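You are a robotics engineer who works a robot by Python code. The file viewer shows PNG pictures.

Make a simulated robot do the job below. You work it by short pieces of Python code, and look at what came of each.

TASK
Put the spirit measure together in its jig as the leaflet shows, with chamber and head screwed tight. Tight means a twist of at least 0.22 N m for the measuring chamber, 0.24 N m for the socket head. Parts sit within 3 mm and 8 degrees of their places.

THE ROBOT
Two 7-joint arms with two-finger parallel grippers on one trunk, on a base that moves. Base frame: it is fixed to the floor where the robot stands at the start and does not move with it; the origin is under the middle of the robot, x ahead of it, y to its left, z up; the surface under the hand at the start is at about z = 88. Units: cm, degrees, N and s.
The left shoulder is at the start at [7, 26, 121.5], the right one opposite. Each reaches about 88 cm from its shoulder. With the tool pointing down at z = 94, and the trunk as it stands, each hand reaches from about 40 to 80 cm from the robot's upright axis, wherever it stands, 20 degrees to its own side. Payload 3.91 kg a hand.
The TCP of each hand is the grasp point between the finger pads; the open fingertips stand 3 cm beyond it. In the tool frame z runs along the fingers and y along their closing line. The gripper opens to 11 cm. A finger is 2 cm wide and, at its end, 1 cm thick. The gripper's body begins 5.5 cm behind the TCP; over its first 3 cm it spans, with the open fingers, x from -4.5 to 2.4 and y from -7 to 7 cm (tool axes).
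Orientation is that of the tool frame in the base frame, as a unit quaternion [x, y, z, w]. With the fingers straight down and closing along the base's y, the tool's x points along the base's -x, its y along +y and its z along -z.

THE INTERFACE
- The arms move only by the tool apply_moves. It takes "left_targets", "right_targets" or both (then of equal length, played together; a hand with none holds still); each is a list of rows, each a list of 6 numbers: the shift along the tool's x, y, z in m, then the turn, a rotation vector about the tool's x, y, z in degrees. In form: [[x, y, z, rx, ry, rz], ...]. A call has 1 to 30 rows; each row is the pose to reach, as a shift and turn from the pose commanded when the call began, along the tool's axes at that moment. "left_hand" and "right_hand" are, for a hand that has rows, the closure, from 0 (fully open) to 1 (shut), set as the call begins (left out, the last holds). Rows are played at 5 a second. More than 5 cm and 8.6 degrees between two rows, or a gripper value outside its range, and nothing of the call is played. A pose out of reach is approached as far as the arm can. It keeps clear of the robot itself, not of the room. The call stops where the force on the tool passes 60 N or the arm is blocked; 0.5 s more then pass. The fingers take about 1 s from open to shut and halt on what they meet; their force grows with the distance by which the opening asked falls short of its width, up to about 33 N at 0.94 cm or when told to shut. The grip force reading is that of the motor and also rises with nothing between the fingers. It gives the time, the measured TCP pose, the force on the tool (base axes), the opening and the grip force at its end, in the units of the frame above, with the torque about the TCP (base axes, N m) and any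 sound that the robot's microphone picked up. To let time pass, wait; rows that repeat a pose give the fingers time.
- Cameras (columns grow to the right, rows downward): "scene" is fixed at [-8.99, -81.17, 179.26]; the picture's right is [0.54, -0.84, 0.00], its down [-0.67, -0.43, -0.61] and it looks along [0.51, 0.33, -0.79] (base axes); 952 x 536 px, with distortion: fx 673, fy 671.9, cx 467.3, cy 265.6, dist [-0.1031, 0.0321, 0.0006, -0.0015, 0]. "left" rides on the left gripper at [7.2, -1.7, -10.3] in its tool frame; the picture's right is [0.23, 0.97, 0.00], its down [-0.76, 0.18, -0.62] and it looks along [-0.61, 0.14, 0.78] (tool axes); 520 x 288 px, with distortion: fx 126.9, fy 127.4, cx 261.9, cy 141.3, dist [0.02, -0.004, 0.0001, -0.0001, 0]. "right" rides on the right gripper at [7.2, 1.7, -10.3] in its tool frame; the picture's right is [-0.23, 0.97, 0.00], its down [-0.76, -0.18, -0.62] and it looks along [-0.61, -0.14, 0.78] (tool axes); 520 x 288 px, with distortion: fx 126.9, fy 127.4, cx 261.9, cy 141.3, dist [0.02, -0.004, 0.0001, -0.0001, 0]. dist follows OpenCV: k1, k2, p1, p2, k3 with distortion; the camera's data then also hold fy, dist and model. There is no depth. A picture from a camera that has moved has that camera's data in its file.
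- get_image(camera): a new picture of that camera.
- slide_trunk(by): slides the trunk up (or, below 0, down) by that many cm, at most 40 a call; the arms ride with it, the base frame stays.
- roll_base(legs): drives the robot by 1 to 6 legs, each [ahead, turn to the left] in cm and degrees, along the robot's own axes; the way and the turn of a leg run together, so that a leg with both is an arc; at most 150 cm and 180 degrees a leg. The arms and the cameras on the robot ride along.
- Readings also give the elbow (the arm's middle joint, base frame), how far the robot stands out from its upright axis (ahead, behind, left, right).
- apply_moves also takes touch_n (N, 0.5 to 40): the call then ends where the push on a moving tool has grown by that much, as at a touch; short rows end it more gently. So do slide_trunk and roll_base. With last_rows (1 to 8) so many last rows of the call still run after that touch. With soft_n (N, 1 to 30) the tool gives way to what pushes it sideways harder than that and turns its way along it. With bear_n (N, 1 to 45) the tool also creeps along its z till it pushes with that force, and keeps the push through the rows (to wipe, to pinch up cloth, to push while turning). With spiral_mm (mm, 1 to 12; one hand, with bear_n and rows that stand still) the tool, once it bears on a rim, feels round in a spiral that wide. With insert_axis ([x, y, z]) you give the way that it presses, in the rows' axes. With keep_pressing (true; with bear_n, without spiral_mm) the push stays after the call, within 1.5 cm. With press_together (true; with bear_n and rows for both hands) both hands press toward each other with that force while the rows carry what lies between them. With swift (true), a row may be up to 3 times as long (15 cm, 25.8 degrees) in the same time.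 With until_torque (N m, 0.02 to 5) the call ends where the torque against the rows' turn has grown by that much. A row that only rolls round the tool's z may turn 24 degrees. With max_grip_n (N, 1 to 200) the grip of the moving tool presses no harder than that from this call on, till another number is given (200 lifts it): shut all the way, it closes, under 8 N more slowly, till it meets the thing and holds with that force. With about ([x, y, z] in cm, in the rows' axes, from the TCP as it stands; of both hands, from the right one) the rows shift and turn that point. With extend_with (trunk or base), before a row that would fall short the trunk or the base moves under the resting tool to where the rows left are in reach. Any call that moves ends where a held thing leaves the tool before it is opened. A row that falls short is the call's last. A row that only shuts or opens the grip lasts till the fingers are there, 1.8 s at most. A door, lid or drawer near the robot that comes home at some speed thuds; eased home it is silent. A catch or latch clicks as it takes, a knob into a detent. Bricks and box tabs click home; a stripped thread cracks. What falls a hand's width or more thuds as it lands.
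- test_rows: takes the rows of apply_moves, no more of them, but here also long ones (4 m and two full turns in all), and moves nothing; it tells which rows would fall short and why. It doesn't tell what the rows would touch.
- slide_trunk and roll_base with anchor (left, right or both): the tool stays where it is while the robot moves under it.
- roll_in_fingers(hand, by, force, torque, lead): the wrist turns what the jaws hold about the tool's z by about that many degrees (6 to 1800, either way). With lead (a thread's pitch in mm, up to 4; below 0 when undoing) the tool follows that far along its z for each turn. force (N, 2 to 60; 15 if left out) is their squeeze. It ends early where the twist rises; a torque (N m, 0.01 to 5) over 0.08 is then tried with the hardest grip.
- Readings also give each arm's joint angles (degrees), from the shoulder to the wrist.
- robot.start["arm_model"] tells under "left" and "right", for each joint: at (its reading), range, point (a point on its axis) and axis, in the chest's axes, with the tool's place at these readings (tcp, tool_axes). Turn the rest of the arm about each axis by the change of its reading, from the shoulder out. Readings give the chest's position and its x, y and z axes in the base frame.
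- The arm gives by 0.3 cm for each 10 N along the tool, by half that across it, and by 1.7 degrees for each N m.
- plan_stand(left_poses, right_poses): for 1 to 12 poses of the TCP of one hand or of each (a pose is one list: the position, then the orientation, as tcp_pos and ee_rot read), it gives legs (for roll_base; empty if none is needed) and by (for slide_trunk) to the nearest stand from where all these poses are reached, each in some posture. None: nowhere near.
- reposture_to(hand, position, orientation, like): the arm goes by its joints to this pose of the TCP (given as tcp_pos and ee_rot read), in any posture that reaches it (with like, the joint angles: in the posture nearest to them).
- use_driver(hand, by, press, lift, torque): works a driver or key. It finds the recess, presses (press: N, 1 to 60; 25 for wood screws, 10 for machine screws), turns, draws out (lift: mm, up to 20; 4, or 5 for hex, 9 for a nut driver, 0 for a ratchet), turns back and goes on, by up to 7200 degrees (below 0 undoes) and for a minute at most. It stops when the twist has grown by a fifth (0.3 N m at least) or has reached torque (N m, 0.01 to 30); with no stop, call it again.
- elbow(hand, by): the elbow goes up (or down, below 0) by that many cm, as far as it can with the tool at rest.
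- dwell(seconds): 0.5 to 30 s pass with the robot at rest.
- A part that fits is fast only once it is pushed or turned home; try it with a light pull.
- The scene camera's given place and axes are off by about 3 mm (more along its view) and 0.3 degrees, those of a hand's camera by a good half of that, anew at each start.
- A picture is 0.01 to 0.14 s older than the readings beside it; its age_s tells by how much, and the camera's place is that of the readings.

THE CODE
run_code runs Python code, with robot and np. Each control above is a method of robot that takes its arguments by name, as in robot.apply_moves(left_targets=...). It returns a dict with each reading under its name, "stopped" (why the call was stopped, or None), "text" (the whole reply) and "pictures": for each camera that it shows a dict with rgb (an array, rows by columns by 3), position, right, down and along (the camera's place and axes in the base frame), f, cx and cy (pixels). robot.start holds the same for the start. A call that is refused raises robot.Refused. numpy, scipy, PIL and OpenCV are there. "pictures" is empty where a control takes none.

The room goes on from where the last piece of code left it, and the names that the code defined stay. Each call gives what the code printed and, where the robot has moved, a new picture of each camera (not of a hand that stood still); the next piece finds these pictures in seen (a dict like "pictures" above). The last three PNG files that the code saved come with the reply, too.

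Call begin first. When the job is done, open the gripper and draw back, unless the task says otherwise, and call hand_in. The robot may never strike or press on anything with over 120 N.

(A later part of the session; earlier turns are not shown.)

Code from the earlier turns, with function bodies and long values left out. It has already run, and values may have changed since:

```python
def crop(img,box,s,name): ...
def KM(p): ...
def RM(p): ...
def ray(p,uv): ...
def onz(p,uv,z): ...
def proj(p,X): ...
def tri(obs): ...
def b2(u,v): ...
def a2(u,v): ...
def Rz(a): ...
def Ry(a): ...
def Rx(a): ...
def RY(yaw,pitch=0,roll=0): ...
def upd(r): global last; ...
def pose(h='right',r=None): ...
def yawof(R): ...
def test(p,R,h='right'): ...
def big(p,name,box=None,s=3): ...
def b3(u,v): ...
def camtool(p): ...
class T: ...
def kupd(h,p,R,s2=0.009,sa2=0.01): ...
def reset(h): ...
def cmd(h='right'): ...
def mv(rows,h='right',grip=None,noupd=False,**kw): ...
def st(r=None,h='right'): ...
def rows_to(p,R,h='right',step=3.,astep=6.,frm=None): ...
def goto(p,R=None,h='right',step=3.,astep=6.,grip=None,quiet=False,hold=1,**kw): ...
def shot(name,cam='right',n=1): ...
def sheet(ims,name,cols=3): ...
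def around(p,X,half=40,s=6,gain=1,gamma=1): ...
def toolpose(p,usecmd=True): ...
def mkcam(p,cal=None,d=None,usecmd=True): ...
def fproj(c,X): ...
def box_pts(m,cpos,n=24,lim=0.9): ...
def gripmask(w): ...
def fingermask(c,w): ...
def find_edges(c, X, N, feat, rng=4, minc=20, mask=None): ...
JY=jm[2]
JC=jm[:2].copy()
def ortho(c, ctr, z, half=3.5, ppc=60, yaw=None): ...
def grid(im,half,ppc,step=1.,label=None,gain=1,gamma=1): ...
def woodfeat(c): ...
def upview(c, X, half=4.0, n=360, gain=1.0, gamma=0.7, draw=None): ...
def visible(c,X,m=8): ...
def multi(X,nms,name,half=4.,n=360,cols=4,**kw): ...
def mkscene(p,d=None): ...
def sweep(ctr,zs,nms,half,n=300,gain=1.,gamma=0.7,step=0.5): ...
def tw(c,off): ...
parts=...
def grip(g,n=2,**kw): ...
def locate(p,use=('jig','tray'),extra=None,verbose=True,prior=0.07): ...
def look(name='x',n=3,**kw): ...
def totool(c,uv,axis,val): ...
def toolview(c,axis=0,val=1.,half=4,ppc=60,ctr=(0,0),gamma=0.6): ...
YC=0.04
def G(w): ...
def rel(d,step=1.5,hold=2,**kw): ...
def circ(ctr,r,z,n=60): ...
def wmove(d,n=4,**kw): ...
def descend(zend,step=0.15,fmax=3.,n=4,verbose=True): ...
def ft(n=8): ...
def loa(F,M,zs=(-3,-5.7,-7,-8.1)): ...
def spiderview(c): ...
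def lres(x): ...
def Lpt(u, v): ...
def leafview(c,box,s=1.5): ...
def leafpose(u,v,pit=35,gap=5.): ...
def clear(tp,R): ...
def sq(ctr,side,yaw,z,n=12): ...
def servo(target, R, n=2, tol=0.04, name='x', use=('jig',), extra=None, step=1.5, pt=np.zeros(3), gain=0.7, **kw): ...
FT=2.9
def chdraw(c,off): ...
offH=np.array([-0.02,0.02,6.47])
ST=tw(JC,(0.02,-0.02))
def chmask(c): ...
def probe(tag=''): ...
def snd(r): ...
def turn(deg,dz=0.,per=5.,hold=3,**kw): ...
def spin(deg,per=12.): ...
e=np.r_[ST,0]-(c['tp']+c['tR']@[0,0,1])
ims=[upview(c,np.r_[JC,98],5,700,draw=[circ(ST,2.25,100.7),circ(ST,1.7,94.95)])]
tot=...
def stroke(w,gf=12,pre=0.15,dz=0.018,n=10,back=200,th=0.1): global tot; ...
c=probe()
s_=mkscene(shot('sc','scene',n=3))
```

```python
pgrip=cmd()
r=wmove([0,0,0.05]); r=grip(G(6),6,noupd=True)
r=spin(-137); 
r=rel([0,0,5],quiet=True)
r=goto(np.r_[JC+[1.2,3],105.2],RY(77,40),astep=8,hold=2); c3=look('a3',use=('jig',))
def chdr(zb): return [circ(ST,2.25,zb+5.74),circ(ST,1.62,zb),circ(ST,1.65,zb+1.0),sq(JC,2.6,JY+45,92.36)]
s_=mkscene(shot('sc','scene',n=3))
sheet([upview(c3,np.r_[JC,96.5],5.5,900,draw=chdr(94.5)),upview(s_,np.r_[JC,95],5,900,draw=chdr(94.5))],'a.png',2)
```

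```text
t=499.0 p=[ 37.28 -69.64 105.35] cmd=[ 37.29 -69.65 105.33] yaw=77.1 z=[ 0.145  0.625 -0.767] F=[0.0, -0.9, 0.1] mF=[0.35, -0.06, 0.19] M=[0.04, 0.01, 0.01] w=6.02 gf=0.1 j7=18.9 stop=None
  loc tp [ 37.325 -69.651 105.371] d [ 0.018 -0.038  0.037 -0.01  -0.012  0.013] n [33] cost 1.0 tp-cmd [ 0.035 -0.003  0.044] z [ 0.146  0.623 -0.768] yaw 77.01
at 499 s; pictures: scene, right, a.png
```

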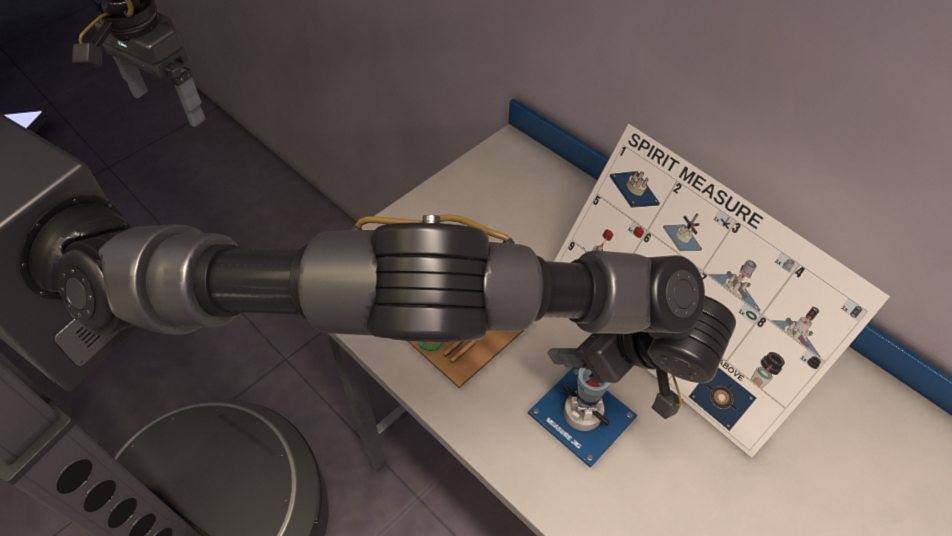

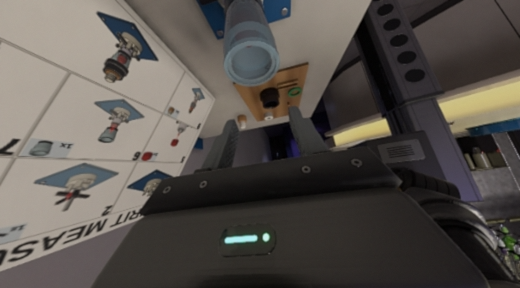

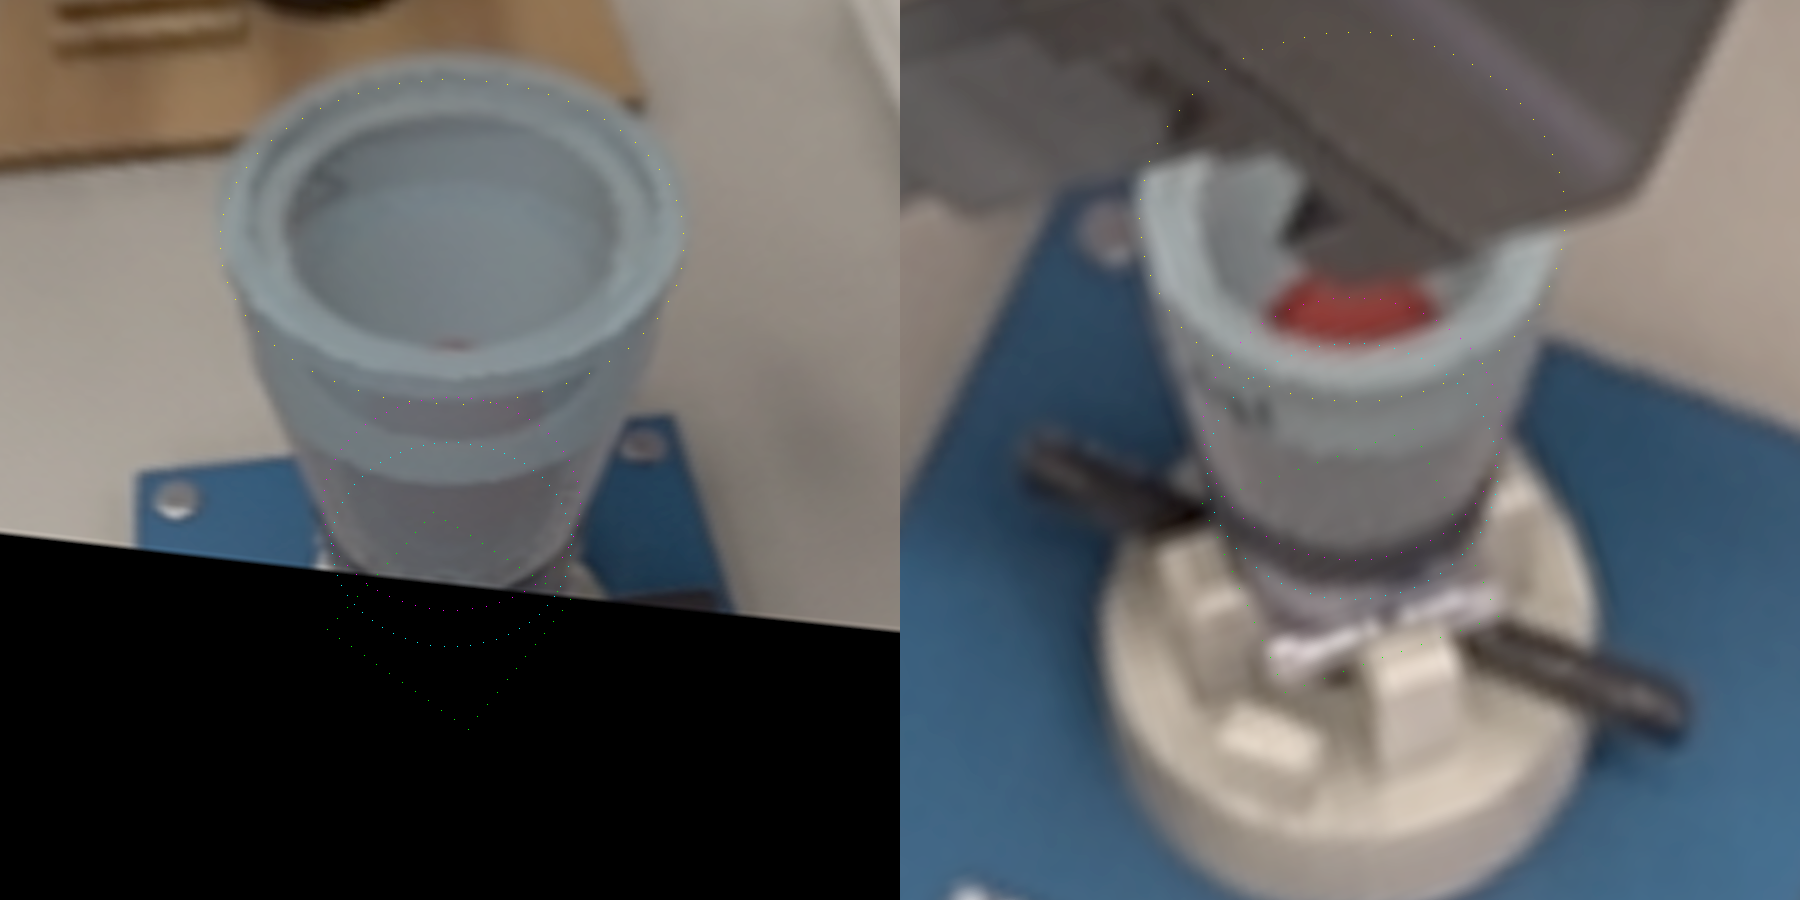

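```python
r=goto(np.r_[36.115,-72.779,106],RY(77),astep=8,quiet=True)
r=goto(np.r_[36.115,-72.779,105],RY(140),astep=8,quiet=True)
r=goto(np.r_[36.115,-72.779,101.2],RY(140),step=1,touch_n=3,hold=2)
c=look('x',use=('jig',),extra=chmask)
r=grip(1.0,8,max_grip_n=12,noupd=True)
r=wmove([0,0,-0.15]); st()
for i in range(10):
    r,d=turn(20,0.008,until_torque=0.1); tot+=d
    if r['stopped'] or abs(r['right_moment'][2])>0.14: break
print(tot)
```

```text
t=505.0 p=[ 36.05 -72.83 101.02] cmd=[ 36.1  -72.79 101.15] yaw=140.0 z=[-0.003 -0.003 -1.   ] F=[0.3, -0.4, -0.1] mF=[0.06, -0.02, -0.24] M=[0.01, -0.01, 0.02] w=6.02 gf=0.0 j7=-30.1 stop=None
  loc tp [ 36.014 -72.721 100.986] d [-0.018  0.088 -0.115  0.012  0.004 -0.053] n [102] cost 10.6 tp-cmd [-0.083  0.072 -0.163] z [ 0.001 -0.002 -1.   ] yaw 139.92
t=508.9 p=[ 36.13 -72.86 101.17] cmd=[ 36.1  -72.79 101.  ] yaw=140.0 z=[-0.007 -0.002 -1.   ] F=[-1.4, -1.1, 1.4] mF=[-1.03, -0.82, 0.83] M=[-0.12, 0.06, 0.01] w=4.42 gf=10.2 j7=-30.1 stop=None
turn 20.2 p [36.07, -72.75, 101.14] cmdz 100.99 F [-1.94, -0.91, 1.12] M [-0.09, 0.18, 0.05] w 4.42 j7 -13.5  
turn 20.0 p [36.05, -72.75, 101.13] cmdz 100.98 F [-1.23, 0.26, 0.78] M [0.0, 0.11, 0.08] w 4.42 j7 4.3  
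turn 20.1 p [36.02, -72.67, 101.0] cmdz 100.98 F [0.21, -0.35, 0.57] M [0.01, 0.0, 0.04] w 4.42 j7 21.2  
turn 19.3 p [36.02, -72.71, 100.99] cmdz 100.97 F [-0.68, 0.56, 0.62] M [0.03, 0.05, 0.02] w 4.42 j7 37.5  
turn 20.5 p [36.02, -72.67, 100.98] cmdz 100.96 F [-0.26, 0.53, 0.9] M [0.07, 0.07, 0.04] w 4.42 j7 54.8  
turn 19.7 p [36.04, -72.7, 100.98] cmdz 100.95 F [-0.43, 0.65, 0.57] M [0.09, 0.01, 0.03] w 4.42 j7 71.7  
turn 20.1 p [36.02, -72.72, 101.0] cmdz 100.94 F [-0.29, 0.21, 0.62] M [0.01, -0.03, 0.05] w 4.42 j7 89.5  
turn 20.1 p [36.05, -72.7, 100.99] cmdz 100.94 F [0.4, 0.68, 0.33] M [0.02, 0.03, 0.01] w 4.42 j7 107.4  
turn 20.0 p [36.02, -72.71, 100.98] cmdz 100.93 F [0.61, 0.99, 0.53] M [0.03, -0.04, 0.01] w 4.42 j7 125.4  
turn 19.9 p [36.04, -72.73, 100.97] cmdz 100.92 F [-0.1, 0.44, 0.92] M [0.02, 0.0, 0.01] w 4.42 j7 143.7  
940.473370344861
at 524 s; pictures: scene, right
```

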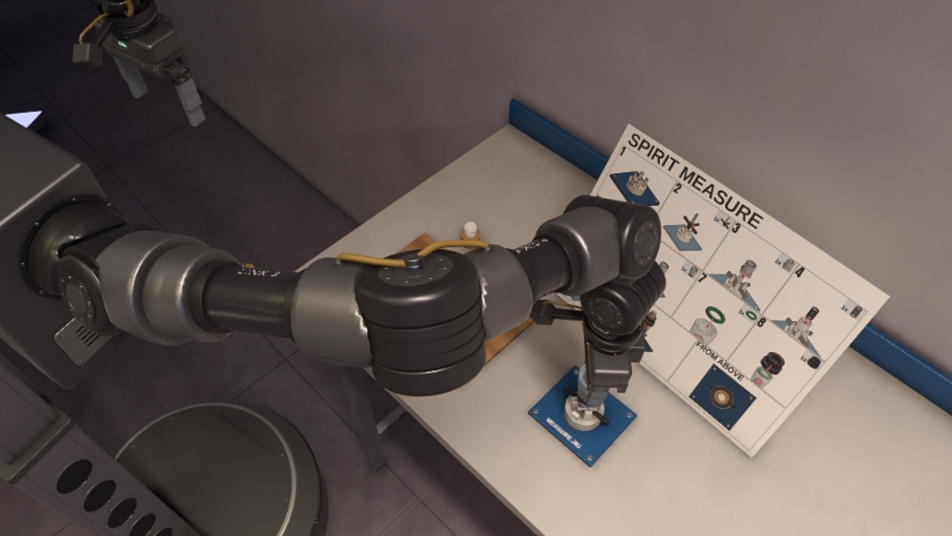

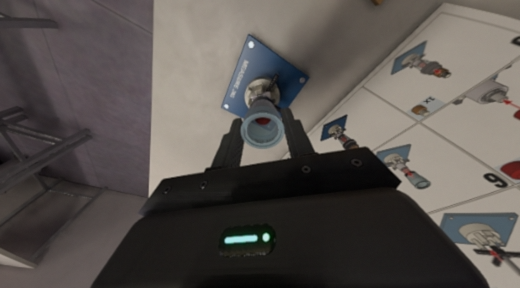

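```python
def stroke(w,gf=12,pre=0.22,dz=0.008,n=10,back=200,th=0.1):
    global tot
    r=wmove([0,0,pre-0.02])
    r=grip(G(w),6,noupd=True)
    r=spin(-back)
    r=grip(1.0,8,max_grip_n=gf,noupd=True)
    r=wmove([0,0,-pre]); st()
    for i in range(n):
        r,d=turn(20,dz,until_torque=th); tot+=d
        if r['stopped'] or abs(r['right_moment'][2])>0.13: print('total',tot); return True
    print('total',tot); return False
r=wmove([0,0,-0.08])
for k in range(2):
    if stroke(5.8): break
c=probe()
s_=mkscene(shot('sc','scene',n=3))
sheet([upview(c,np.r_[JC,97],5,700),upview(s_,np.r_[JC,95],5,700,draw=chdr(94.5))],'a.png',2)
```

```text
t=535.3 p=[ 36.02 -72.64 101.02] cmd=[ 36.1  -72.79 100.82] yaw=140.0 z=[ 0.006 -0.006 -1.   ] F=[0.2, 0.2, 5.0] mF=[0.04, -0.37, 3.88] M=[-0.04, 0.01, 0.02] w=4.4 gf=9.8 j7=-30.2 stop=None
turn 19.8 p [35.99, -72.71, 101.09] cmdz 100.81 F [0.72, 0.1, 4.65] M [0.0, -0.02, 0.03] w 4.35 j7 -13.7  
turn 20.1 p [36.12, -72.72, 101.08] cmdz 100.80 F [-0.1, 0.49, 4.13] M [0.03, 0.03, 0.04] w 4.35 j7 3.0  
turn 20.0 p [36.11, -72.68, 101.05] cmdz 100.80 F [0.01, -0.18, 4.03] M [0.0, 0.02, 0.04] w 4.35 j7 20.6  
turn 20.0 p [36.12, -72.64, 100.92] cmdz 100.79 F [0.03, -0.41, 4.37] M [0.01, 0.03, 0.04] w 4.35 j7 37.3  
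turn 20.2 p [36.15, -72.63, 100.9] cmdz 100.78 F [-0.32, -0.33, 2.8] M [-0.02, 0.0, 0.03] w 4.34 j7 54.6  
turn 19.9 p [36.12, -72.64, 100.89] cmdz 100.77 F [0.27, 0.57, 2.21] M [0.04, 0.0, 0.03] w 4.34 j7 71.6  
turn 19.8 p [36.12, -72.59, 100.86] cmdz 100.86 F [1.3, -0.3, 0.6] M [-0.01, 0.01, 0.04] w 4.3 j7 89.1 stopped in row 5 (right hand): the torque grew by the amount asked; the commanded pose is now the measured one 
total 1080.2582537283758
 F [0.254 0.492 0.872] M [0.044 0.018 0.07 ] at [ 0.33 -0.83 -6.5 ] bottom [ 0.006  0.07  94.407] cmd [ 36.12 -72.59 100.86] z [ 0.001 -0.    -1.   ] yaw 0.3
at 549 s; pictures: scene, right, a.png
```

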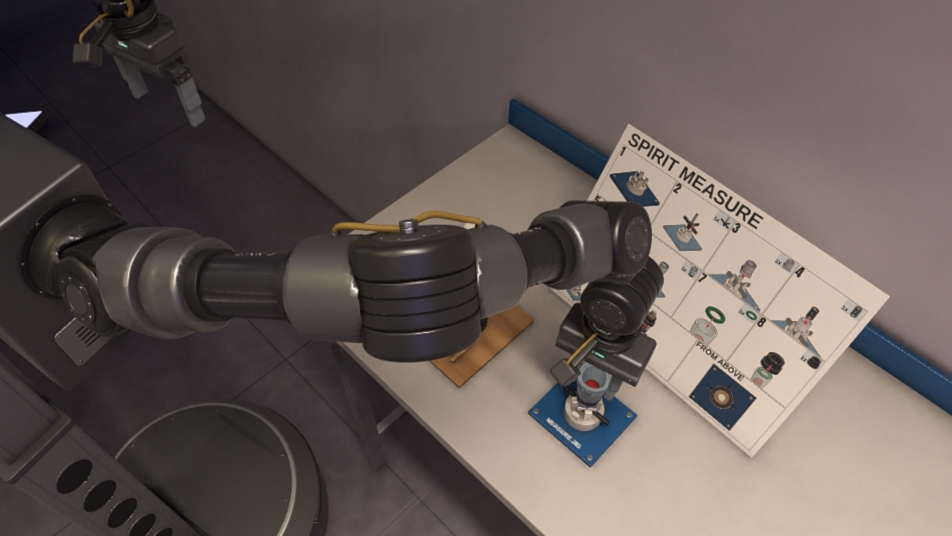

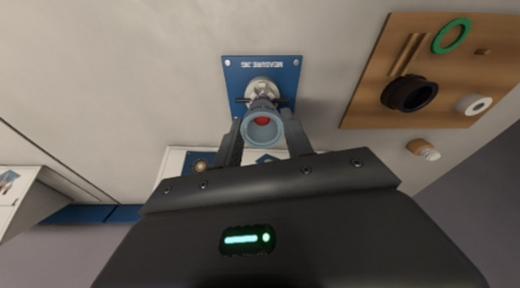

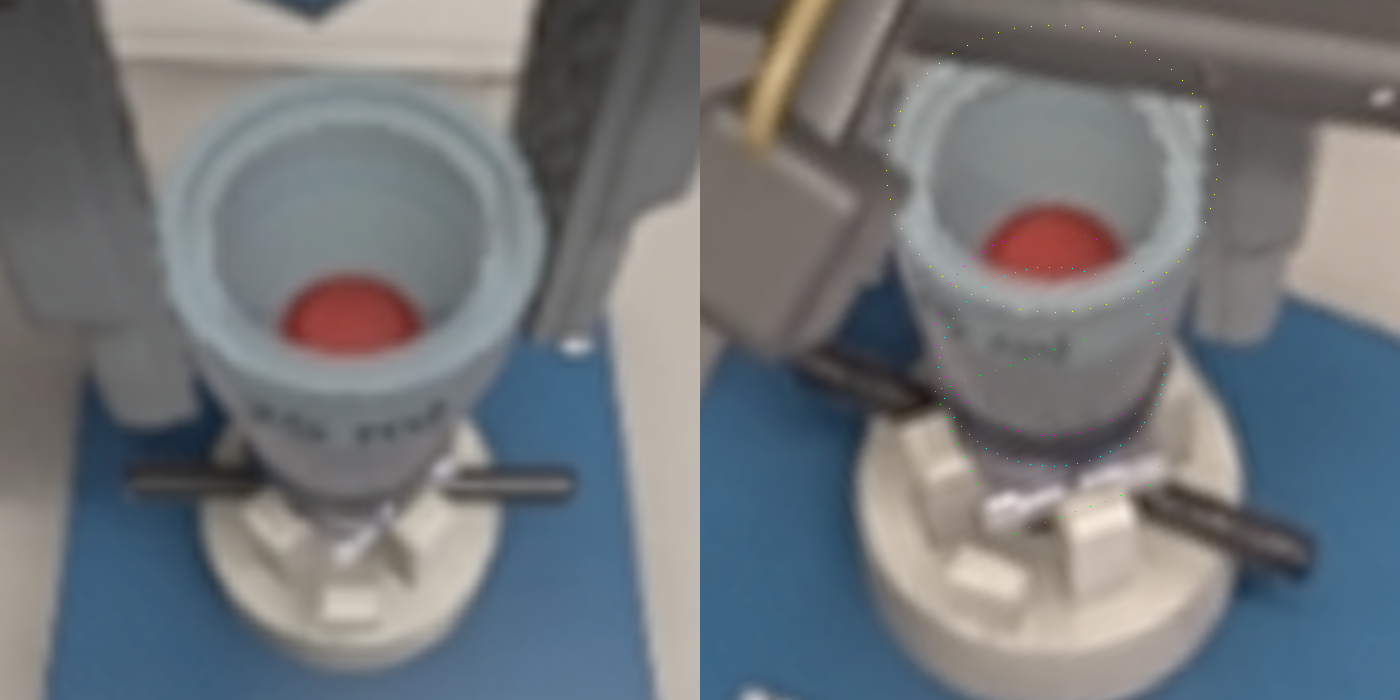

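```python
r=grip(1.0,5,max_grip_n=20,noupd=True)
r=wmove([0,0,-0.2]); st()
def tighten(target,step=0.6,nmax=25):
    y00=yawof(pose()[1])
    for i in range(nmax):
        r=mv([[0,0,0,0,0,step]]*3,noupd=True)
        Ms=[r['right_moment'][2]]; sn=snd(r)
        for k in range(4):
            r=upd(robot.dwell(seconds=0.5)); Ms.append(r['right_moment'][2]); sn+=snd(r)
        print(i,'yaw moved %.2f'%((y00-yawof(pose()[1])+180)%360-180),'Mz %.3f'%np.mean(Ms),Ms,r['right_mean force'],r['right_grip_width'],r['right_grip_force'],sn or '')
        if np.mean(Ms)>target or sn: break
    return np.mean(Ms)
m=tighten(0.2,0.6,8)
```

```text
t=551.0 p=[ 36.13 -72.58 100.85] cmd=[ 36.12 -72.59 100.66] yaw=0.5 z=[ 0.  0. -1.] F=[0.1, 0.7, 3.4] mF=[-0.29, 0.22, 4.06] M=[0.0, 0.04, 0.06] w=4.3 gf=19.1 j7=88.9 stop=None
0 yaw moved 0.80 Mz 0.114 [0.12, 0.07, 0.12, 0.13, 0.13] [0.81, 0.88, 4.5] 4.3 19.0 
1 yaw moved 1.26 Mz 0.154 [0.18, 0.14, 0.12, 0.17, 0.16] [-0.1, -0.51, 4.57] 4.3 19.2 
2 yaw moved 1.95 Mz 0.144 [0.15, 0.11, 0.14, 0.16, 0.16] [-0.47, 0.15, 4.67] 4.3 19.3 
3 yaw moved 2.41 Mz 0.160 [0.16, 0.15, 0.18, 0.13, 0.18] [0.32, 0.81, 4.5] 4.3 19.0 
4 yaw moved 2.98 Mz 0.184 [0.18, 0.17, 0.19, 0.21, 0.17] [-0.56, 0.32, 4.36] 4.3 18.7 
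5 yaw moved 3.67 Mz 0.182 [0.2, 0.17, 0.17, 0.2, 0.17] [0.14, -1.42, 5.23] 4.3 19.4 
6 yaw moved 4.24 Mz 0.192 [0.2, 0.22, 0.2, 0.16, 0.18] [-1.05, -0.29, 4.61] 4.3 18.3 
7 yaw moved 4.81 Mz 0.200 [0.22, 0.22, 0.19, 0.19, 0.18] [-0.74, 0.32, 3.89] 4.3 19.5
at 573 s; pictures: scene, right
```

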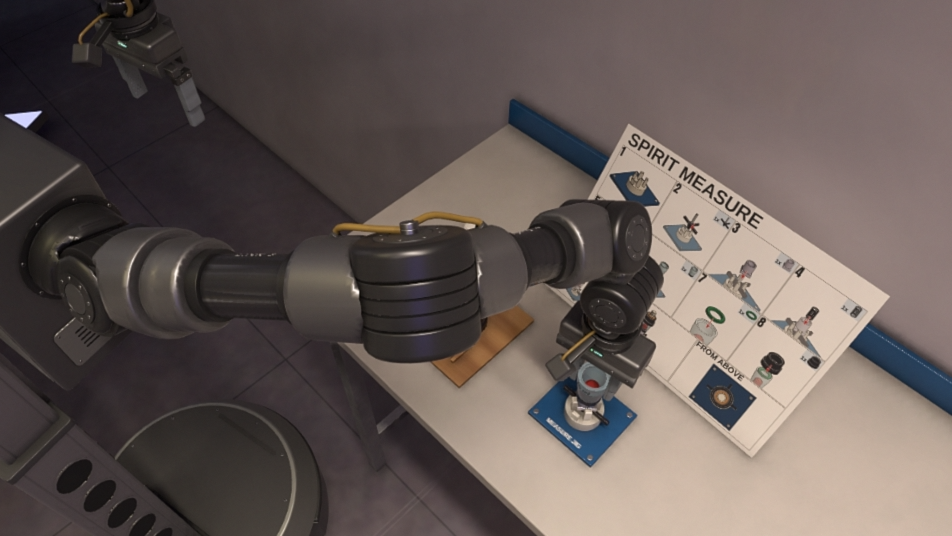

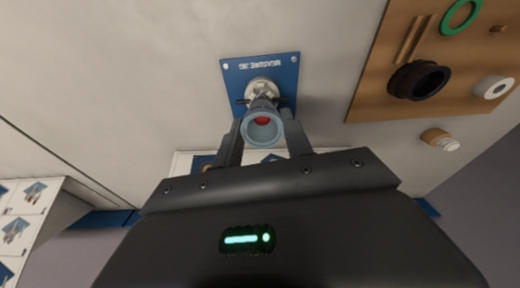

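```python
m=tighten(0.305,1.0,12)
F,M,sM=ft(10); print(F,M)
c=look('x',use=('jig',),extra=chmask)
s_=mkscene(shot('sc','scene',n=3))
sheet([upview(c,np.r_[JC,97],5,700),upview(s_,np.r_[JC,95],5,700,draw=chdr(94.5))],'a.png',2)
```

```text
0 yaw moved 0.92 Mz 0.202 [0.2, 0.18, 0.18, 0.21, 0.24] [-0.88, 0.2, 4.27] 4.3 18.7 
1 yaw moved 1.95 Mz 0.218 [0.24, 0.24, 0.2, 0.2, 0.21] [0.15, 0.46, 4.63] 4.3 19.1 
2 yaw moved 2.87 Mz 0.230 [0.23, 0.25, 0.23, 0.23, 0.21] [0.1, -1.76, 5.15] 4.3 19.0 
3 yaw moved 3.79 Mz 0.258 [0.25, 0.3, 0.24, 0.27, 0.23] [0.3, -0.92, 2.95] 4.3 19.5 
4 yaw moved 5.05 Mz 0.276 [0.25, 0.28, 0.3, 0.27, 0.28] [0.61, -1.5, 4.84] 4.3 19.9 
5 yaw moved 5.86 Mz 0.284 [0.31, 0.32, 0.27, 0.27, 0.25] [1.15, 0.87, 4.53] 4.3 18.5 
6 yaw moved 6.89 Mz 0.290 [0.29, 0.27, 0.29, 0.3, 0.3] [1.34, 0.15, 3.04] 4.3 19.3 
7 yaw moved 7.82 Mz 0.302 [0.28, 0.3, 0.32, 0.32, 0.29] [0.52, 1.01, 3.0] 4.3 18.3 
8 yaw moved 8.86 Mz 0.304 [0.33, 0.28, 0.32, 0.3, 0.29] [-0.29, 0.21, 2.85] 4.3 19.2 
9 yaw moved 9.65 Mz 0.340 [0.36, 0.31, 0.31, 0.36, 0.36] [-0.07, -0.26, 3.01] 4.3 19.4 
[-0.33  -0.047  2.801] [0.01  0.048 0.329]
  loc tp [ 36.181 -72.67  100.832] d [ 0.028 -0.035  0.085 -0.008 -0.011 -0.002] n [100] cost 6.5 tp-cmd [ 0.061 -0.08   0.172] z [ 0.003 -0.002 -1.   ] yaw -14.02
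at 605 s; pictures: scene, right, a.png
```

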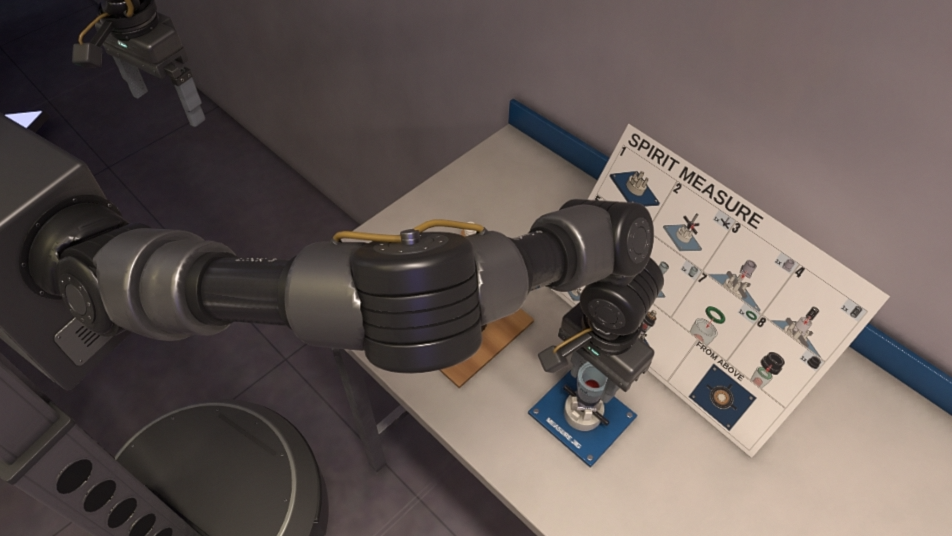

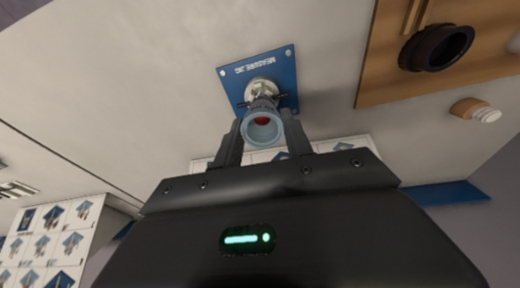

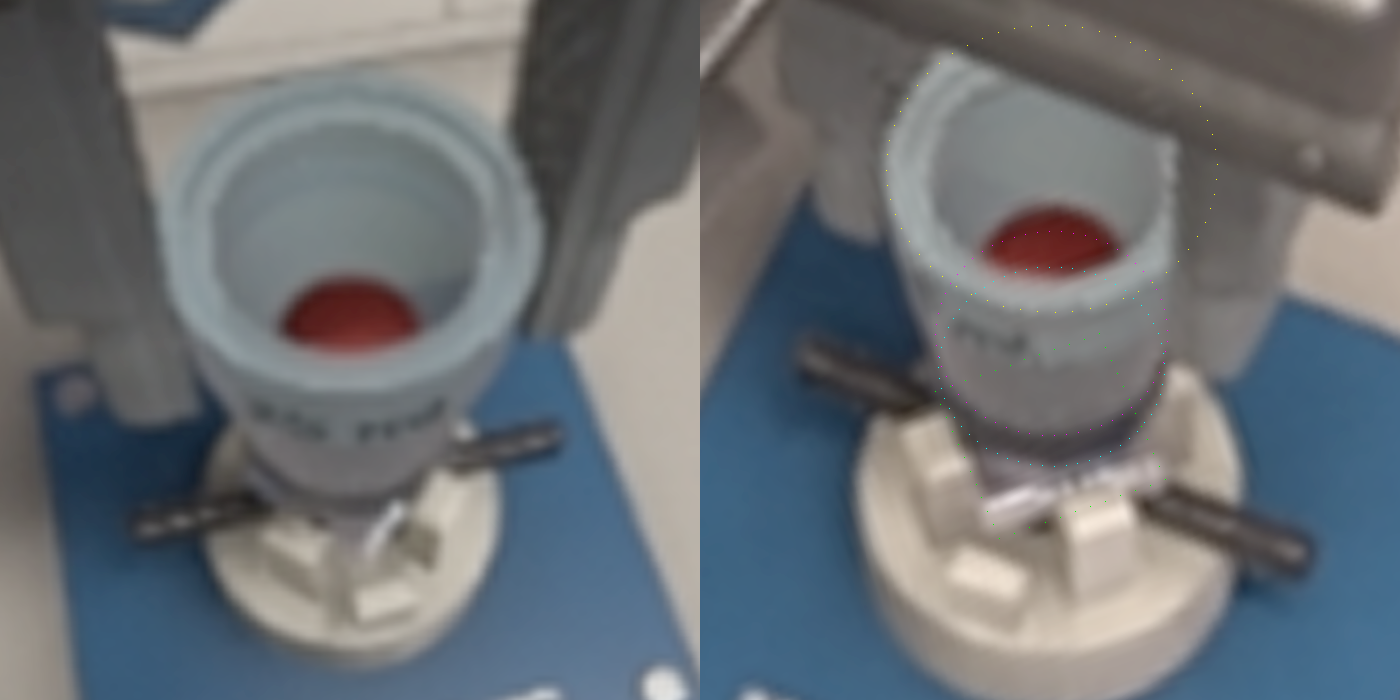

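```python
r=mv([[0,0,-0.0012,0,0,-0.4]]*3,noupd=True); st()
r=grip(G(6),6,noupd=True); st()
reset('right')
r=rel([0,0,4.2],step=1.5)
rimv=[]
for k,(yaw,pit,d,z) in enumerate([(-14,0,(0,0),105),(-14,0,(5,-1),105),(77,0,(0,0),105),(77,0,(1,5),105),(77,35,(0.5,1),105),(30,0,(3,2),105)]):
    r=goto(np.r_[JC+d,z],RY(yaw,pit),astep=8,hold=2,quiet=True,grip=G(8))
    c=look(f'rim{k}',use=('jig',)); rimv.append(c)
dr=[circ(ST,2.25,100.35),circ(ST,1.95,100.35),circ(ST,1.55,100.05)]
sheet([upview(c,np.r_[ST,100.2],3,560,draw=dr) for c in rimv],'a.png',3)
sheet(sweep(ST,[99.8,100.0,100.2,100.4,100.6,100.8],rimv,3,n=480),'b.png',3)
```

```text
t=605.5 p=[ 36.24 -72.64 100.88] cmd=[ 36.12 -72.59 100.78] yaw=-14.1 z=[ 0.004  0.001 -1.   ] F=[2.4, 1.1, 1.1] mF=[0.77, 0.91, 0.88] M=[0.08, -0.04, 0.3] w=4.3 gf=18.7 j7=101.6 stop=None
t=607.3 p=[ 36.23 -72.66 100.87] cmd=[ 36.12 -72.59 100.78] yaw=-14.4 z=[-0.002  0.    -1.   ] F=[0.4, 0.7, 0.5] mF=[0.0, 0.45, 0.05] M=[0.02, 0.04, 0.01] w=5.96 gf=0.1 j7=102.0 stop=None
t=608.4 p=[ 36.1  -72.61 104.95] cmd=[ 36.23 -72.66 105.07] yaw=-14.4 z=[-0.002  0.    -1.   ] F=[0.3, 0.4, 0.1] mF=[0.13, 0.4, -0.3] M=[0.01, -0.01, 0.0] w=5.96 gf=0.0 j7=100.1 stop=None
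  loc tp [ 36.035 -72.751 104.927] d [-0.001 -0.059 -0.108 -0.014 -0.004  0.004] n [125] cost 8.9 tp-cmd [-0.019 -0.059 -0.12 ] z [-0.002  0.001 -1.   ] yaw -14.31
  loc tp [ 41.25  -73.702 104.792] d [ 0.018  0.009 -0.146  0.003 -0.031 -0.003] n [147] cost 24.5 tp-cmd [ 0.061 -0.009 -0.186] z [ 0.004 -0.    -1.   ] yaw -13.88
  loc tp [ 36.044 -72.624 104.852] d [-0.023  0.056 -0.074  0.023  0.012 -0.033] n [121] cost 17.5 tp-cmd [-0.058  0.072 -0.117] z [ 0.005  0.    -1.   ] yaw 77.18
  loc tp [ 37.023 -67.711 104.863] d [-0.052 -0.024 -0.108  0.011  0.014  0.008] n [136] cost 23.8 tp-cmd [-0.097 -0.021 -0.134] z [ 0.005 -0.    -1.   ] yaw 76.94
  loc tp [ 36.57  -71.741 104.932] d [-0.035 -0.001 -0.043  0.     0.017 -0.009] n [76] cost 8.9 tp-cmd [-0.056 -0.02  -0.037] z [ 0.133  0.555 -0.821] yaw 77.02
  loc tp [ 39.127 -70.663 104.961] d [-0.009  0.025 -0.061  0.017  0.001  0.01 ] n [152] cost 22.9 tp-cmd [-0.022  0.035 -0.039] z [-0.001 -0.001 -1.   ] yaw 30.11
at 618 s; pictures: scene, right, a.png, b.png
```

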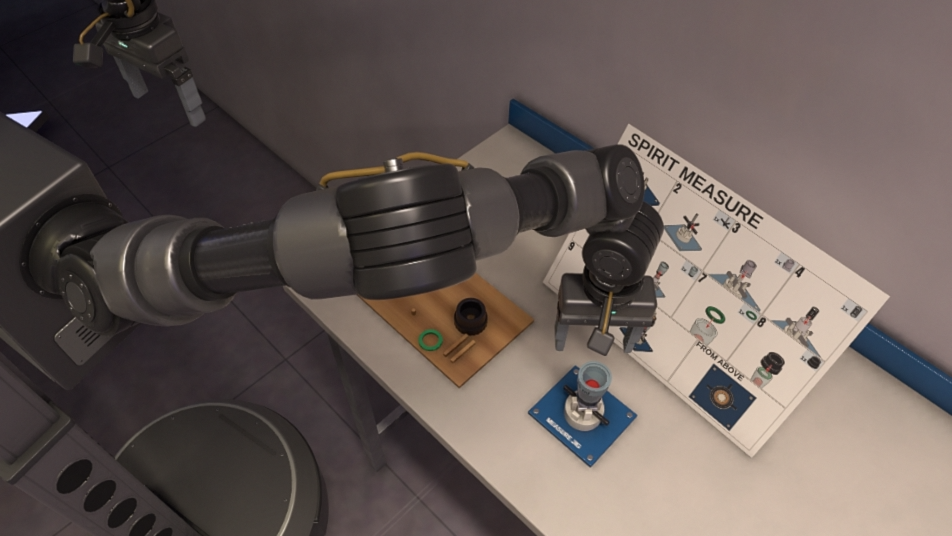

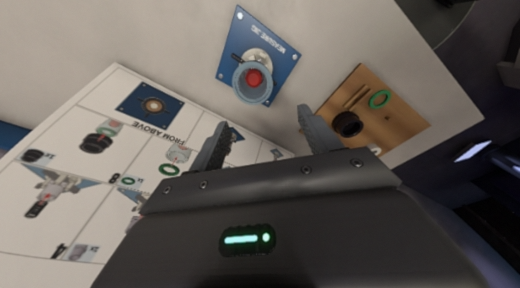

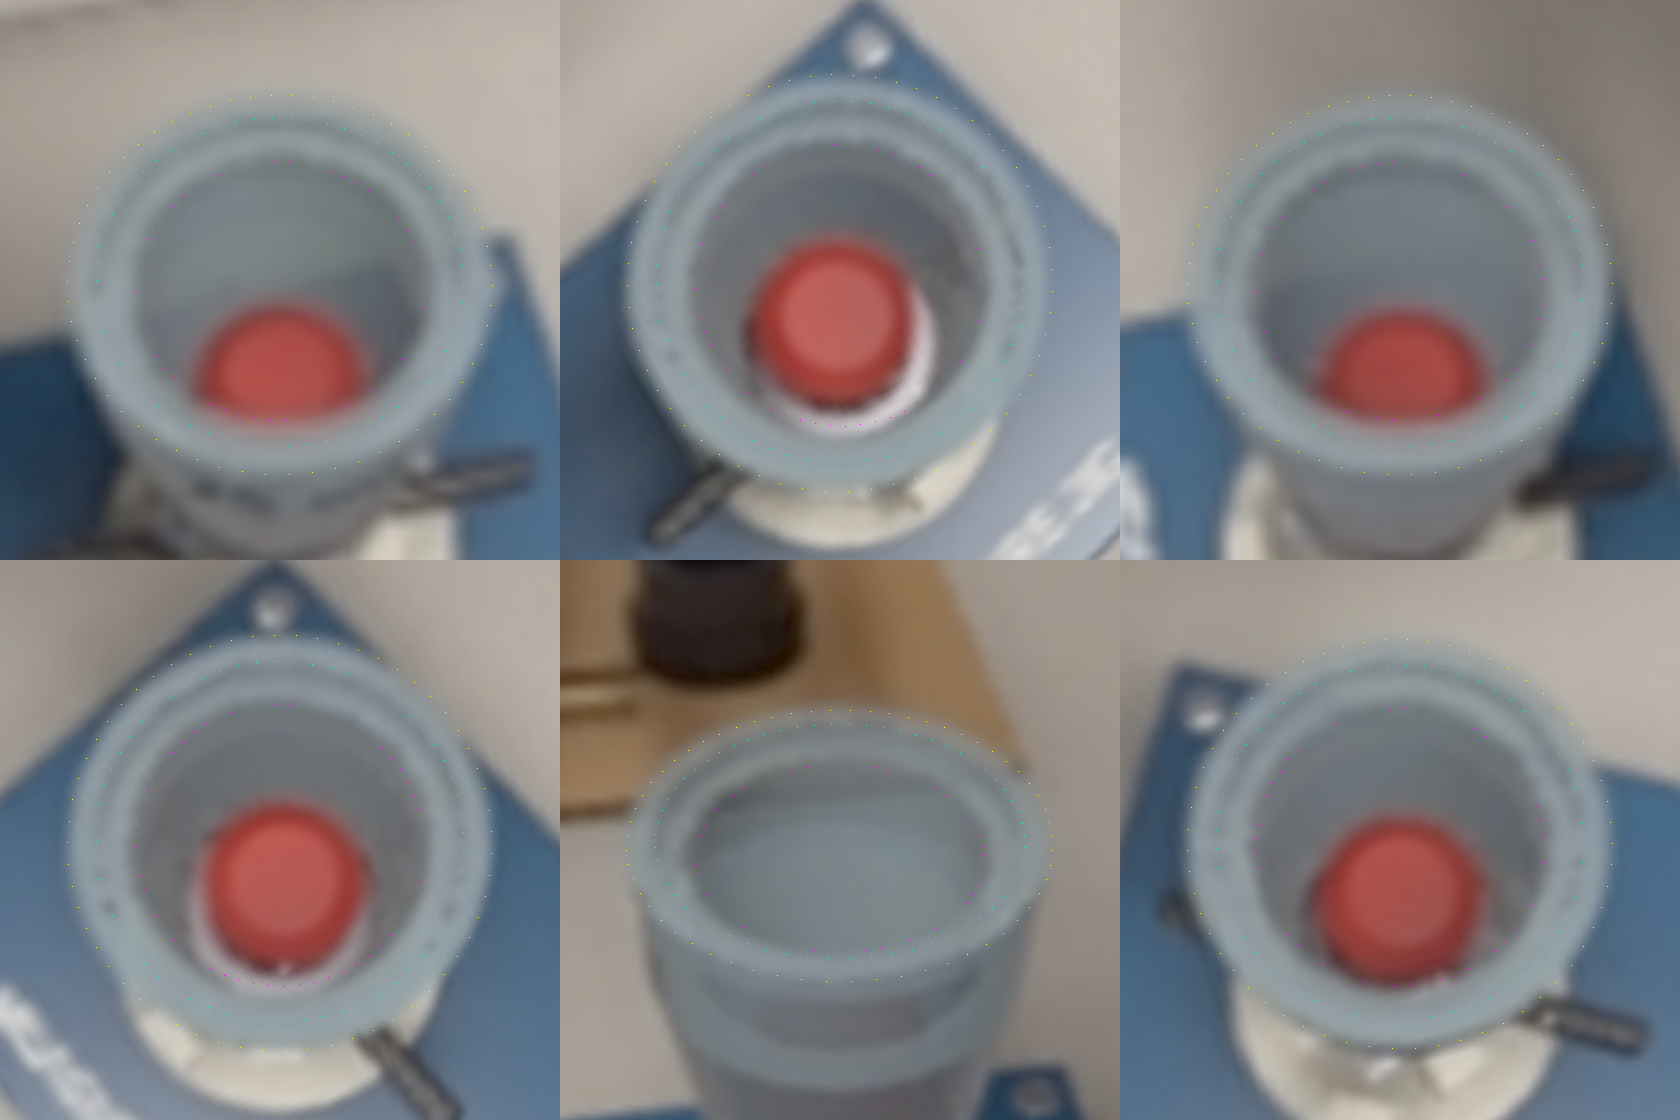

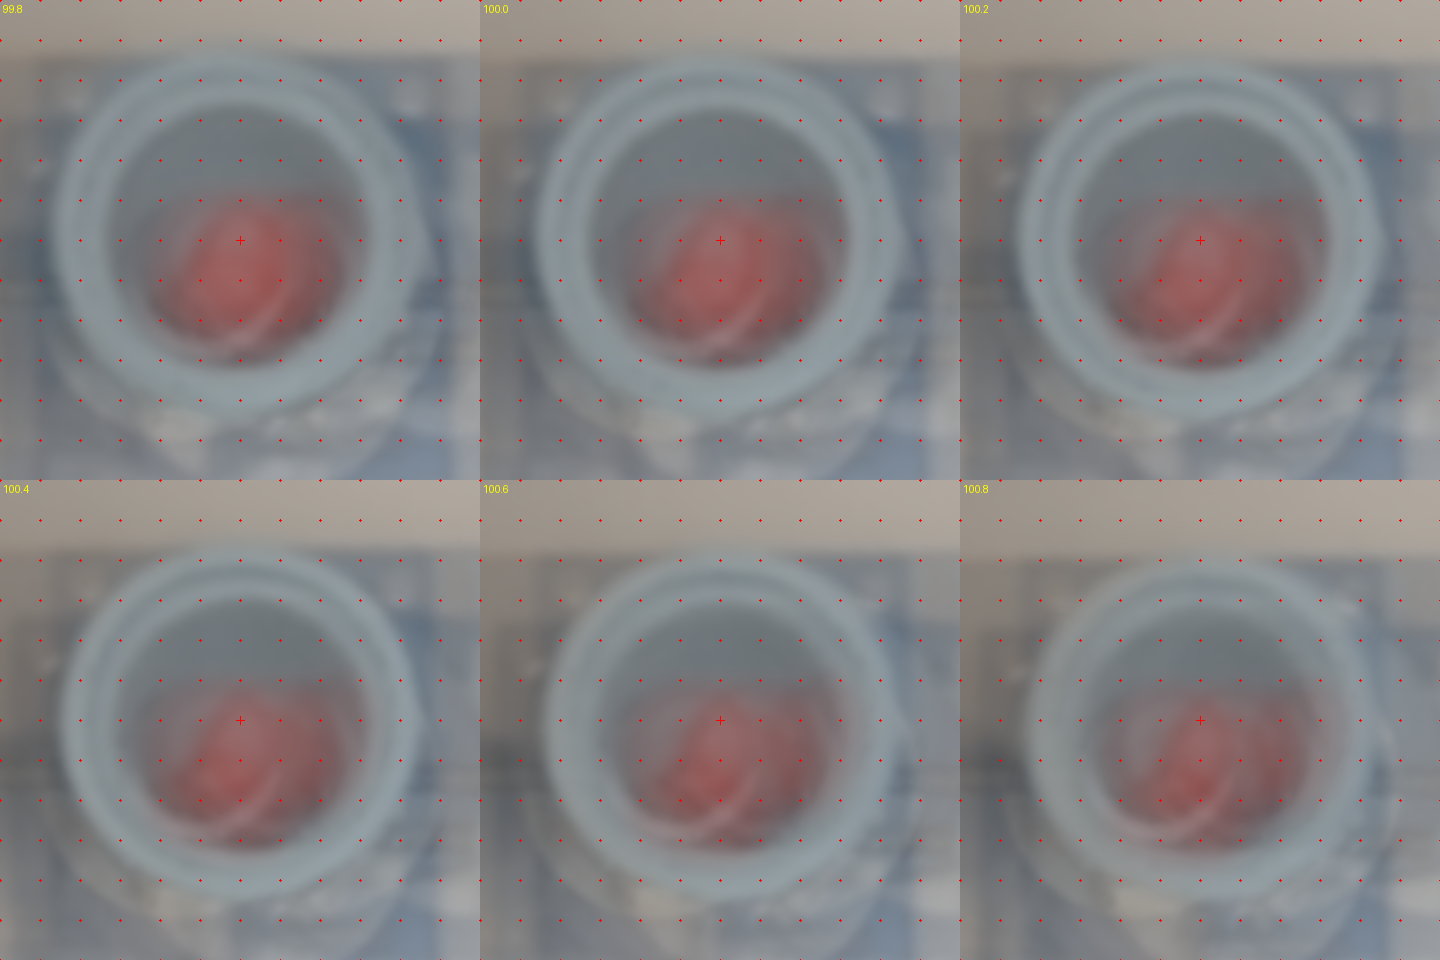

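```python
RG=parts['ring']; Rg=RY(70)
tgt=np.r_[RG,88.76+FT]-Rg@[0,YC*0.5,0]
r=goto([37,-62,107],Rg,quiet=True,grip=G(4.8),hold=0)
print(test(tgt,Rg)['text'])
r=goto(tgt+[0,0,8],Rg)
r=goto(tgt+[0,0,1.2],Rg,step=1.5,hold=2)
ptf=np.array([0,0.02,FT])
c=servo(np.r_[RG,89.96],Rg,n=2,name='r0',use=('tray',),pt=ptf)
dr=[circ(RG,1.9,88.98),circ(RG,1.3,88.98)]
ims=[upview(c,np.r_[RG,89],3,600,draw=dr),grid(ortho(c,RG,89.0,2.5,120),2.5,120,step=.5,gamma=0.7)]
r=rel([0,0,-0.8],step=0.4)
ok=descend(91.3,0.07,1.5)
c=look('r1',use=('tray',)); print(c['tp']+c['tR']@ptf-np.r_[RG,88.76])
sheet(ims+[upview(c,np.r_[RG,89],3,600,draw=dr)],'a.png')
```

```text
every row is in reach
t=622.3 p=[ 34.42 -46.78  99.51] cmd=[ 34.45 -46.79  99.62] yaw=70.0 z=[ 0.002 -0.003 -1.   ] F=[-0.5, -0.5, 0.1] mF=None M=[-0.01, -0.03, 0.03] w=4.77 gf=0.0 j7=72.2 stop=None
t=623.8 p=[ 34.41 -46.76  92.95] cmd=[ 34.45 -46.79  92.88] yaw=70.0 z=[ 0.001 -0.002 -1.   ] F=[-0.7, -0.2, 0.0] mF=[0.22, -0.12, -0.58] M=[-0.04, 0.0, 0.01] w=4.77 gf=0.0 j7=70.7 stop=None
  servo err [-0.014  0.005 -0.078] [ 0.154  0.187 -0.009] tp [ 34.467 -46.797  92.938]
t=624.7 p=[ 34.35 -46.76  92.07] cmd=[ 34.45 -46.79  92.08] yaw=70.0 z=[ 0.001 -0.002 -1.   ] F=[0.6, -1.2, 0.8] mF=[0.23, 0.18, -0.07] M=[-0.01, 0.02, 0.01] w=4.77 gf=0.2 j7=70.5 stop=None
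   cmd z 92.01 [34.44, -46.84, 91.94] [-0.03 -0.21  0.17] [0.0, 0.03, -0.01] 4.77 
   cmd z 91.94 [34.57, -46.88, 91.85] [ 0.13 -0.09 -0.19] [-0.01, -0.01, -0.02] 4.77 
   cmd z 91.87 [34.57, -46.89, 91.85] [-0.32 -0.08 -0.09] [0.0, -0.03, 0.01] 4.77 
   cmd z 91.80 [34.38, -46.88, 91.69] [-0.05 -0.51  1.72] [0.03, 0.07, -0.01] 4.77 
  loc tp [ 34.423 -46.754  91.77 ] d [ 0.016  0.023 -0.009 -0.012 -0.003 -0.03 ] n [70] cost 3.2 tp-cmd [-0.027  0.036 -0.032] z [ 0.001 -0.002 -1.   ] yaw 70.03
[-0.035  0.041  0.11 ]
at 628 s; pictures: scene, right, a.png
```

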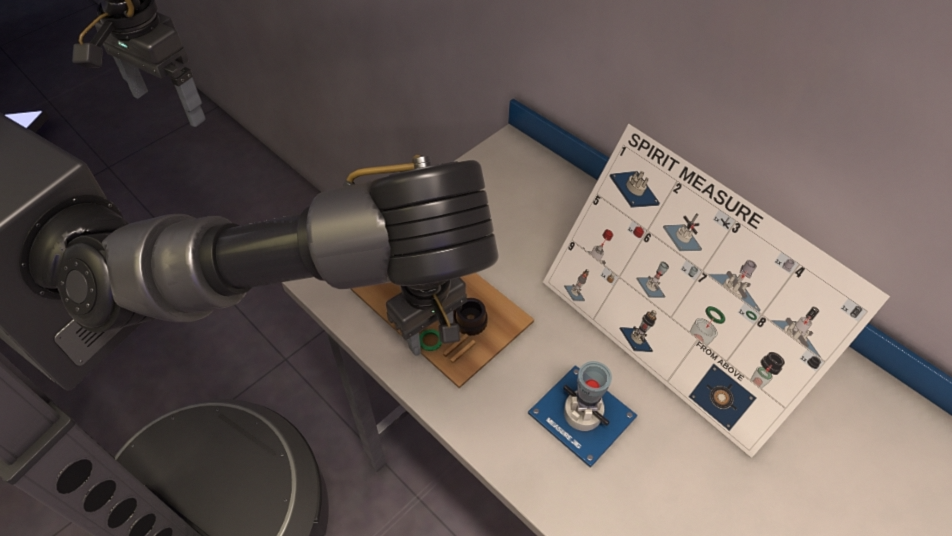

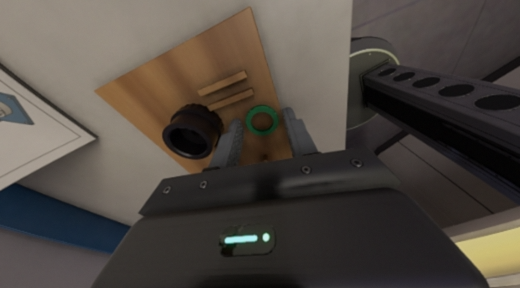

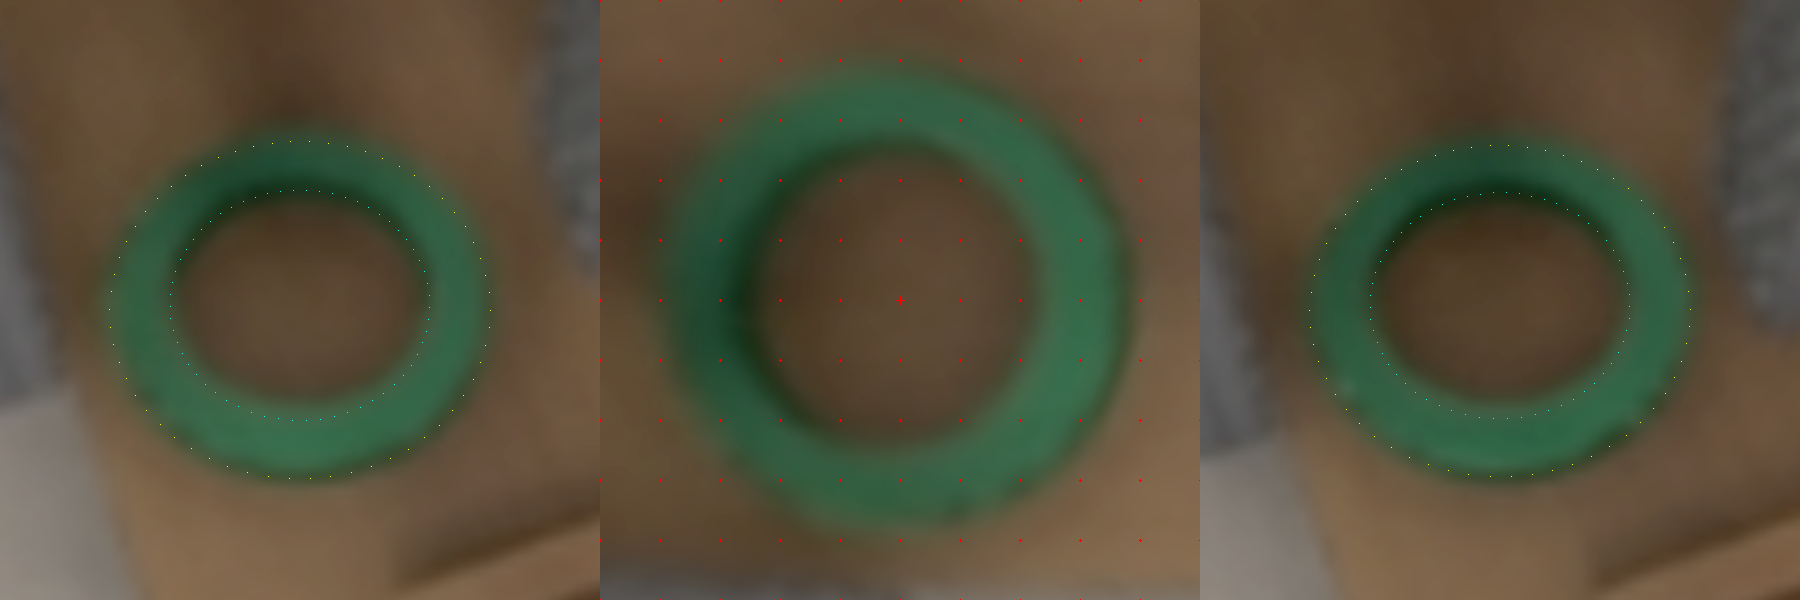

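```python
FT=3.0; ptf=np.array([0,0.02,FT])
r=wmove([0.02,-0.02,0.2])
c=look('r2',use=('tray',)); print(c['tp']+c['tR']@ptf-np.r_[RG,88.76])
h=(c['tp']+c['tR']@ptf)[2]-88.76
if abs(h-0.15)>0.04:
    r=wmove([0,0,0.15-h]); c=look('r2',use=('tray',)); print(c['tp']+c['tR']@ptf-np.r_[RG,88.76])
r=grip(1.0,10,max_grip_n=8,noupd=True); st()
c=look('r3',use=('tray',))
offR=c['tR'].T@(np.r_[RG,88.76]-c['tp']); print('in tool',offR)
def rgdraw(c,off): return [c['tp']+circ(off[:2],rr,off[2]-dz)@c['tR'].T for rr,dz in [(1.92,0.5),(1.28,0.5),(1.92,0),(1.28,0)]]
ims=[upview(c,np.r_[RG,89],3,600,draw=rgdraw(c,offR))]
r=rel([0,0,1.0],step=0.3,quiet=True)
r=rel([0,0,5],step=1.5)
c=look('r4',use=('tray',)); bb=c['tp']+c['tR']@offR
s_=mkscene(shot('sc','scene',n=3))
ims+=[upview(c,bb+[0,0,0.24],3,600,draw=rgdraw(c,offR)),upview(s_,bb,4,600,draw=rgdraw(c,offR))]
sheet(ims,'a.png')
```

```text
loc tp [ 34.47  -46.795  91.97 ] d [ 0.059 -0.038 -0.025 -0.005 -0.013 -0.1  ] n [70] cost 5.3 tp-cmd [ 0.     0.016 -0.032] z [-0.001 -0.002 -1.   ] yaw 69.99
[ 0.006 -0.002  0.21 ]
  loc tp [ 34.474 -46.797  91.965] d [ 0.06  -0.04  -0.003 -0.009 -0.014 -0.086] n [70] cost 5.0 tp-cmd [0.005 0.014 0.023] z [-0.    -0.003 -1.   ] yaw 70.01
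[ 0.011 -0.004  0.205]
t=633.1 p=[ 34.52 -46.86  91.91] cmd=[ 34.47 -46.81  91.94] yaw=70.0 z=[ 0.001 -0.002 -1.   ] F=[-0.2, 0.1, 0.2] mF=[0.03, 0.0, 0.13] M=[0.01, 0.01, 0.03] w=3.76 gf=5.8 j7=70.3 stop=None
  loc tp [ 34.481 -46.802  91.879] d [ 0.026  0.026 -0.035 -0.    -0.005 -0.061] n [69] cost 3.8 tp-cmd [ 0.011  0.009 -0.062] z [ 0.001 -0.003 -1.   ] yaw 69.99
in tool [-0.003  0.043  3.119]
t=635.9 p=[ 34.51 -46.93  97.91] cmd=[ 34.47 -46.81  97.94] yaw=70.0 z=[ 0.001 -0.002 -1.   ] F=[-0.3, 0.7, -0.1] mF=[0.1, -0.16, 0.43] M=[0.01, 0.0, -0.02] w=3.76 gf=5.6 j7=71.7 stop=None
  loc tp [ 34.445 -46.936  97.886] d [-0.017 -0.054 -0.012 -0.014  0.003 -0.03 ] n [76] cost 5.5 tp-cmd [-0.025 -0.125 -0.056] z [ 0.001 -0.    -1.   ] yaw 70.02
at 636 s; pictures: scene, right, a.png
```

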